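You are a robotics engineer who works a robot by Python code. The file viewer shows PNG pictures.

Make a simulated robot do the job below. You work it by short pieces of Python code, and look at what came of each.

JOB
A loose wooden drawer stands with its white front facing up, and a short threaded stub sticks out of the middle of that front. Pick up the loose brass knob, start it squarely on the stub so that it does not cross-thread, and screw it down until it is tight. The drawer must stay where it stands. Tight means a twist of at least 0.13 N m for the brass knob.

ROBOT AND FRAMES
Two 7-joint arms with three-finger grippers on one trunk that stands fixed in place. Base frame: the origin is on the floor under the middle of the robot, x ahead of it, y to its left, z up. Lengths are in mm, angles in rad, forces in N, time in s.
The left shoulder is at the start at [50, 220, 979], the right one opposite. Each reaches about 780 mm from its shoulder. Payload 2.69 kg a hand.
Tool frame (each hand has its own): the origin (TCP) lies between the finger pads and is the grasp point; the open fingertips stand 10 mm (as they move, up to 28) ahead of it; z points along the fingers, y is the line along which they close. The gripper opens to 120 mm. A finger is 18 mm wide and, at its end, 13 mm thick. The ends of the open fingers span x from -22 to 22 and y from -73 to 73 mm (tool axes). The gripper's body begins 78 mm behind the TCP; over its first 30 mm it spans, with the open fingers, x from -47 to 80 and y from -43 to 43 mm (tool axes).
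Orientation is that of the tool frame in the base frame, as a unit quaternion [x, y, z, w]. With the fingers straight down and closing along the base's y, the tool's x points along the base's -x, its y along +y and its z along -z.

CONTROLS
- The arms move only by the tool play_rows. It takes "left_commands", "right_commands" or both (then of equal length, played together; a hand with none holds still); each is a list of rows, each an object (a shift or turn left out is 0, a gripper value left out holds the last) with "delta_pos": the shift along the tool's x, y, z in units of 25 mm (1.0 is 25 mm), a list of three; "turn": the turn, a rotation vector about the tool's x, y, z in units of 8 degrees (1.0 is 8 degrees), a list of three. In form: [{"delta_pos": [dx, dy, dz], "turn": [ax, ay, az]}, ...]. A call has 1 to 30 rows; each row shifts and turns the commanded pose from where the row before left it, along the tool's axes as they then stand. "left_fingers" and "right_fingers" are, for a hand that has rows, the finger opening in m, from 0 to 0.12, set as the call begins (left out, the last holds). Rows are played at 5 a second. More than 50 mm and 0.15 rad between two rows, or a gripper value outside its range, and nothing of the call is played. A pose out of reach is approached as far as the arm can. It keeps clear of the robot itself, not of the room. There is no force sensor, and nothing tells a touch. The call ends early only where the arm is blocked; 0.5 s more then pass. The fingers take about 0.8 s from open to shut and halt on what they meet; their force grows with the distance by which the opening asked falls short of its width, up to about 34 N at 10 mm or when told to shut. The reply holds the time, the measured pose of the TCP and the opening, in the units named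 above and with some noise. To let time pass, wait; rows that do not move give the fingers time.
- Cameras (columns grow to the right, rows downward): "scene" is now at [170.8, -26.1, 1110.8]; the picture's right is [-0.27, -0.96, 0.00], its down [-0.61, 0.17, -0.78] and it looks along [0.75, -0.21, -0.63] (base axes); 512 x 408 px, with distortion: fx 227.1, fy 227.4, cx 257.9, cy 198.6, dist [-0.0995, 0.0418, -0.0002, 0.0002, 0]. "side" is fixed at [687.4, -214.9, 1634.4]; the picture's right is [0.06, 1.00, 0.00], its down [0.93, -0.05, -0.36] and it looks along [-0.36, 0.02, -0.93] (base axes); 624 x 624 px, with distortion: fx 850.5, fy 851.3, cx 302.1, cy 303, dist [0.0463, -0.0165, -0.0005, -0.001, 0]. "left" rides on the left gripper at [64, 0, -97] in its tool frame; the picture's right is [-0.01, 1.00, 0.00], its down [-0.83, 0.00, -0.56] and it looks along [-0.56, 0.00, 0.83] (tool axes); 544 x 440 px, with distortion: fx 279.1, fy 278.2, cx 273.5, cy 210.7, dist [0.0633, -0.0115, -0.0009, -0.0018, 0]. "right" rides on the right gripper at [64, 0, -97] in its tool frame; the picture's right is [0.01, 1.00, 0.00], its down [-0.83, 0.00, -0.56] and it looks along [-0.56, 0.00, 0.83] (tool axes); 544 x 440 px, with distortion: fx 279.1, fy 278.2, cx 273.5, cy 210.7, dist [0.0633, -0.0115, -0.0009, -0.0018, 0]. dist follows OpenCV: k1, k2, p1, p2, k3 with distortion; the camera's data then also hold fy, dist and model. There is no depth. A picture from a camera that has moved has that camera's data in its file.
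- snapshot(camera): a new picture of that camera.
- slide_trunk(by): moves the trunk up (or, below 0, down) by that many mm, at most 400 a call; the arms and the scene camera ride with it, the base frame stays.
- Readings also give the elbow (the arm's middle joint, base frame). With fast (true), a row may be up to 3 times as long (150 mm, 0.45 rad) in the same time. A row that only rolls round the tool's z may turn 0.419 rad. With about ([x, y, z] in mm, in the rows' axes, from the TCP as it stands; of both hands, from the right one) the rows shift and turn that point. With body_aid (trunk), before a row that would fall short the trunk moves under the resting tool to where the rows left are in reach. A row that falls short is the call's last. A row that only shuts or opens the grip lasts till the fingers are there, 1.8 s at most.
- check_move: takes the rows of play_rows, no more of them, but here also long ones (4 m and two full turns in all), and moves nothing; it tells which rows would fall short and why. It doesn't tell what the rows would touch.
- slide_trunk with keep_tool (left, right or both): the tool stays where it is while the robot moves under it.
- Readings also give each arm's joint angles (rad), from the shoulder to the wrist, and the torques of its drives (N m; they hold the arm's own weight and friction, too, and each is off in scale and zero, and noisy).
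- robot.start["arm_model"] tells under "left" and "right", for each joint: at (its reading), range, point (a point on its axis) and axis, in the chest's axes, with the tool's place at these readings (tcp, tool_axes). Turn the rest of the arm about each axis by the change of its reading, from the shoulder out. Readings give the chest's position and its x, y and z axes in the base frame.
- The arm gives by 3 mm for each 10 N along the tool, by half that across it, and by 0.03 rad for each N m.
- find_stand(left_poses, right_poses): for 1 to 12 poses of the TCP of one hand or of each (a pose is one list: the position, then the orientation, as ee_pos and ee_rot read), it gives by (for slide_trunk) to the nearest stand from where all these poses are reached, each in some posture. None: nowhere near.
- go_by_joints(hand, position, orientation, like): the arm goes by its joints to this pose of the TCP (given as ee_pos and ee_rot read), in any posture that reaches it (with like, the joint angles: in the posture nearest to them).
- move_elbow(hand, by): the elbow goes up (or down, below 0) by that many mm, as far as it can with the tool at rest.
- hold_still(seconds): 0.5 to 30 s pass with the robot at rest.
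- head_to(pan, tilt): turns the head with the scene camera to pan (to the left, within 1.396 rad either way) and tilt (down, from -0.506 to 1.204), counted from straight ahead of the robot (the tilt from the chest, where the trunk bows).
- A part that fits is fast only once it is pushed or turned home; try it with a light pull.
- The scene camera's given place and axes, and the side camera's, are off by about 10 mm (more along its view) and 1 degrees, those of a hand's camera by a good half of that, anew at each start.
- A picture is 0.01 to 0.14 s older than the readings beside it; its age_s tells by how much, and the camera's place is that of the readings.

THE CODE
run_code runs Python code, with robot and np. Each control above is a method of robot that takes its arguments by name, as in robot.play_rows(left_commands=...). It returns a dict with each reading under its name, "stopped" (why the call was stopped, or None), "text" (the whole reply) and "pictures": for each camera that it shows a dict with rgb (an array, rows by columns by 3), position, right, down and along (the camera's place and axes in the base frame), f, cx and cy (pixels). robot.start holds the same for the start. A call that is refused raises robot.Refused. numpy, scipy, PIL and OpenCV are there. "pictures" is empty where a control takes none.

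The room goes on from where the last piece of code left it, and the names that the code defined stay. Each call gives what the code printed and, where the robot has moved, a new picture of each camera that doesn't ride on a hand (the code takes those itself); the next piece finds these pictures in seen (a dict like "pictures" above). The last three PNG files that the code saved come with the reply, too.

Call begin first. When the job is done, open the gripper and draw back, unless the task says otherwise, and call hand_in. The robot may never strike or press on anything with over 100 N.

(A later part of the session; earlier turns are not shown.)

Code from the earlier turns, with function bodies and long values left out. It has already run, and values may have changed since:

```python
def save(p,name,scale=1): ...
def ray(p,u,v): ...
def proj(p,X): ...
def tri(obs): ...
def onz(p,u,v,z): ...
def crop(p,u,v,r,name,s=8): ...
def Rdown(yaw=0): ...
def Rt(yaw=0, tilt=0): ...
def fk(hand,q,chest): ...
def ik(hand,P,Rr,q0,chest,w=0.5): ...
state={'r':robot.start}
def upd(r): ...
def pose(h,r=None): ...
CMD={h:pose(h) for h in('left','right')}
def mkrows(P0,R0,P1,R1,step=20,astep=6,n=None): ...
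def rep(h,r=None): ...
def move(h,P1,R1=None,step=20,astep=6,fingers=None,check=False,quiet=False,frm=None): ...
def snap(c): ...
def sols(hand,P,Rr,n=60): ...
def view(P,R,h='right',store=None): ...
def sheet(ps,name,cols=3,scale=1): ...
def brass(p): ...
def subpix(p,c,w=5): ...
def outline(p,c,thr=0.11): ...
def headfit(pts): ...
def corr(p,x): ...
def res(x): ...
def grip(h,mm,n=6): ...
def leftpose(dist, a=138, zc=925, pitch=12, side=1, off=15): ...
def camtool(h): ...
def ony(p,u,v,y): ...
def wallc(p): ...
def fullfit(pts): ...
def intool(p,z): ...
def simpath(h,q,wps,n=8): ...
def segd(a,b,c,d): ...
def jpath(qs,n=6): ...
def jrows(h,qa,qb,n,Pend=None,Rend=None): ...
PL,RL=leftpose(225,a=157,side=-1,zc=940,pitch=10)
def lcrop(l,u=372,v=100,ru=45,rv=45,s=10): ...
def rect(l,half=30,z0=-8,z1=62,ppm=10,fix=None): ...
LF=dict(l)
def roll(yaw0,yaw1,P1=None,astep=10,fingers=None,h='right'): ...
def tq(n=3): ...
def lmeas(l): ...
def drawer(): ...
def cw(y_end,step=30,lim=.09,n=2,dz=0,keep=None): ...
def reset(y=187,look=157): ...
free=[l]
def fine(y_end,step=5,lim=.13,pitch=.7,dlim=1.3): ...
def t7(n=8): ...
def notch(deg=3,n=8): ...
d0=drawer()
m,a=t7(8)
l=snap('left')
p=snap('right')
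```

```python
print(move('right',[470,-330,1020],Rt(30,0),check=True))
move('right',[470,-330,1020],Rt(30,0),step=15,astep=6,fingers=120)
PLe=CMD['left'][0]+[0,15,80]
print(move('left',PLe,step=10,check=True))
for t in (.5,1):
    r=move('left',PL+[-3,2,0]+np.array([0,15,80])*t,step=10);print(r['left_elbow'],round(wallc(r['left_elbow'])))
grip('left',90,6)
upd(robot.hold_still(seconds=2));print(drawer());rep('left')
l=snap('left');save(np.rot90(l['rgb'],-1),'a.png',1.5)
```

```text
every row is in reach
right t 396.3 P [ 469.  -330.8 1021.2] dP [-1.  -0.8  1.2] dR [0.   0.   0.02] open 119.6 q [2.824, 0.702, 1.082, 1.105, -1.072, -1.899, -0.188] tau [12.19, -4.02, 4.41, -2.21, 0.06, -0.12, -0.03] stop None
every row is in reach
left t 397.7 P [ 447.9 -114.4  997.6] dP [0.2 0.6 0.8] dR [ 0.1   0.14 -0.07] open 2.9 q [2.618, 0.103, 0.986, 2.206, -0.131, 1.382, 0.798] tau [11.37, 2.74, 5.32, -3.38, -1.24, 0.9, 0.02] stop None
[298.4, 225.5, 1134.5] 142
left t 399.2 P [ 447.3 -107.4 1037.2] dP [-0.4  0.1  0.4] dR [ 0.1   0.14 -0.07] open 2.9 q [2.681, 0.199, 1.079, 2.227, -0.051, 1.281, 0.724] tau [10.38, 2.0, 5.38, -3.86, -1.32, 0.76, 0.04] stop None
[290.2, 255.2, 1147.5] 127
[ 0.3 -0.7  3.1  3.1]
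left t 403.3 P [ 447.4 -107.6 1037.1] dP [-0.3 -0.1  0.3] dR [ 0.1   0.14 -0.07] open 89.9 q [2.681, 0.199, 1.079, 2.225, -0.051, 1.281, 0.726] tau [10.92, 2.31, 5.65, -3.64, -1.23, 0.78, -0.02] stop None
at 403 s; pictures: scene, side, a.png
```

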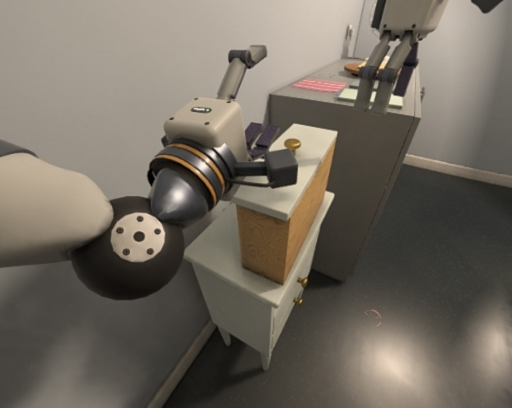

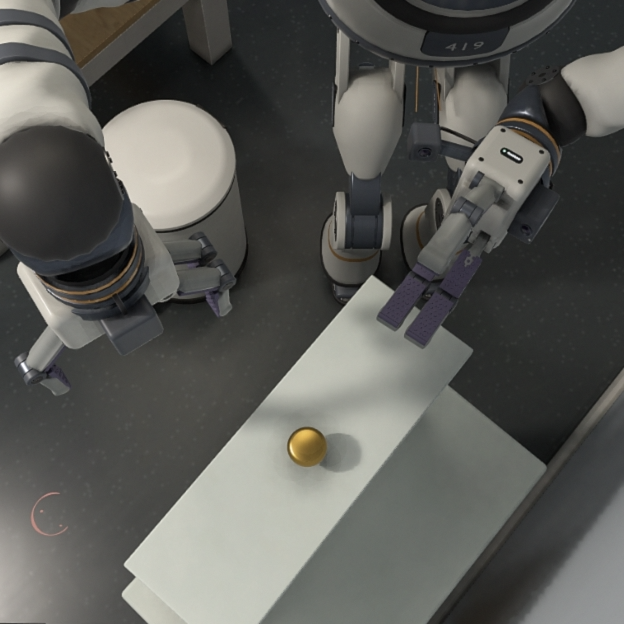

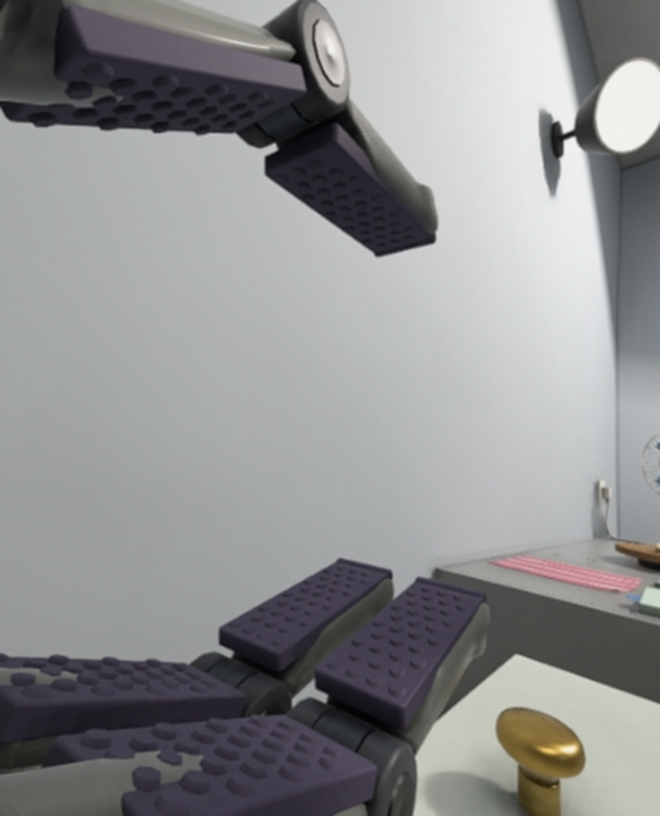

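Request:
hand_in()

```text
Handed in.
```

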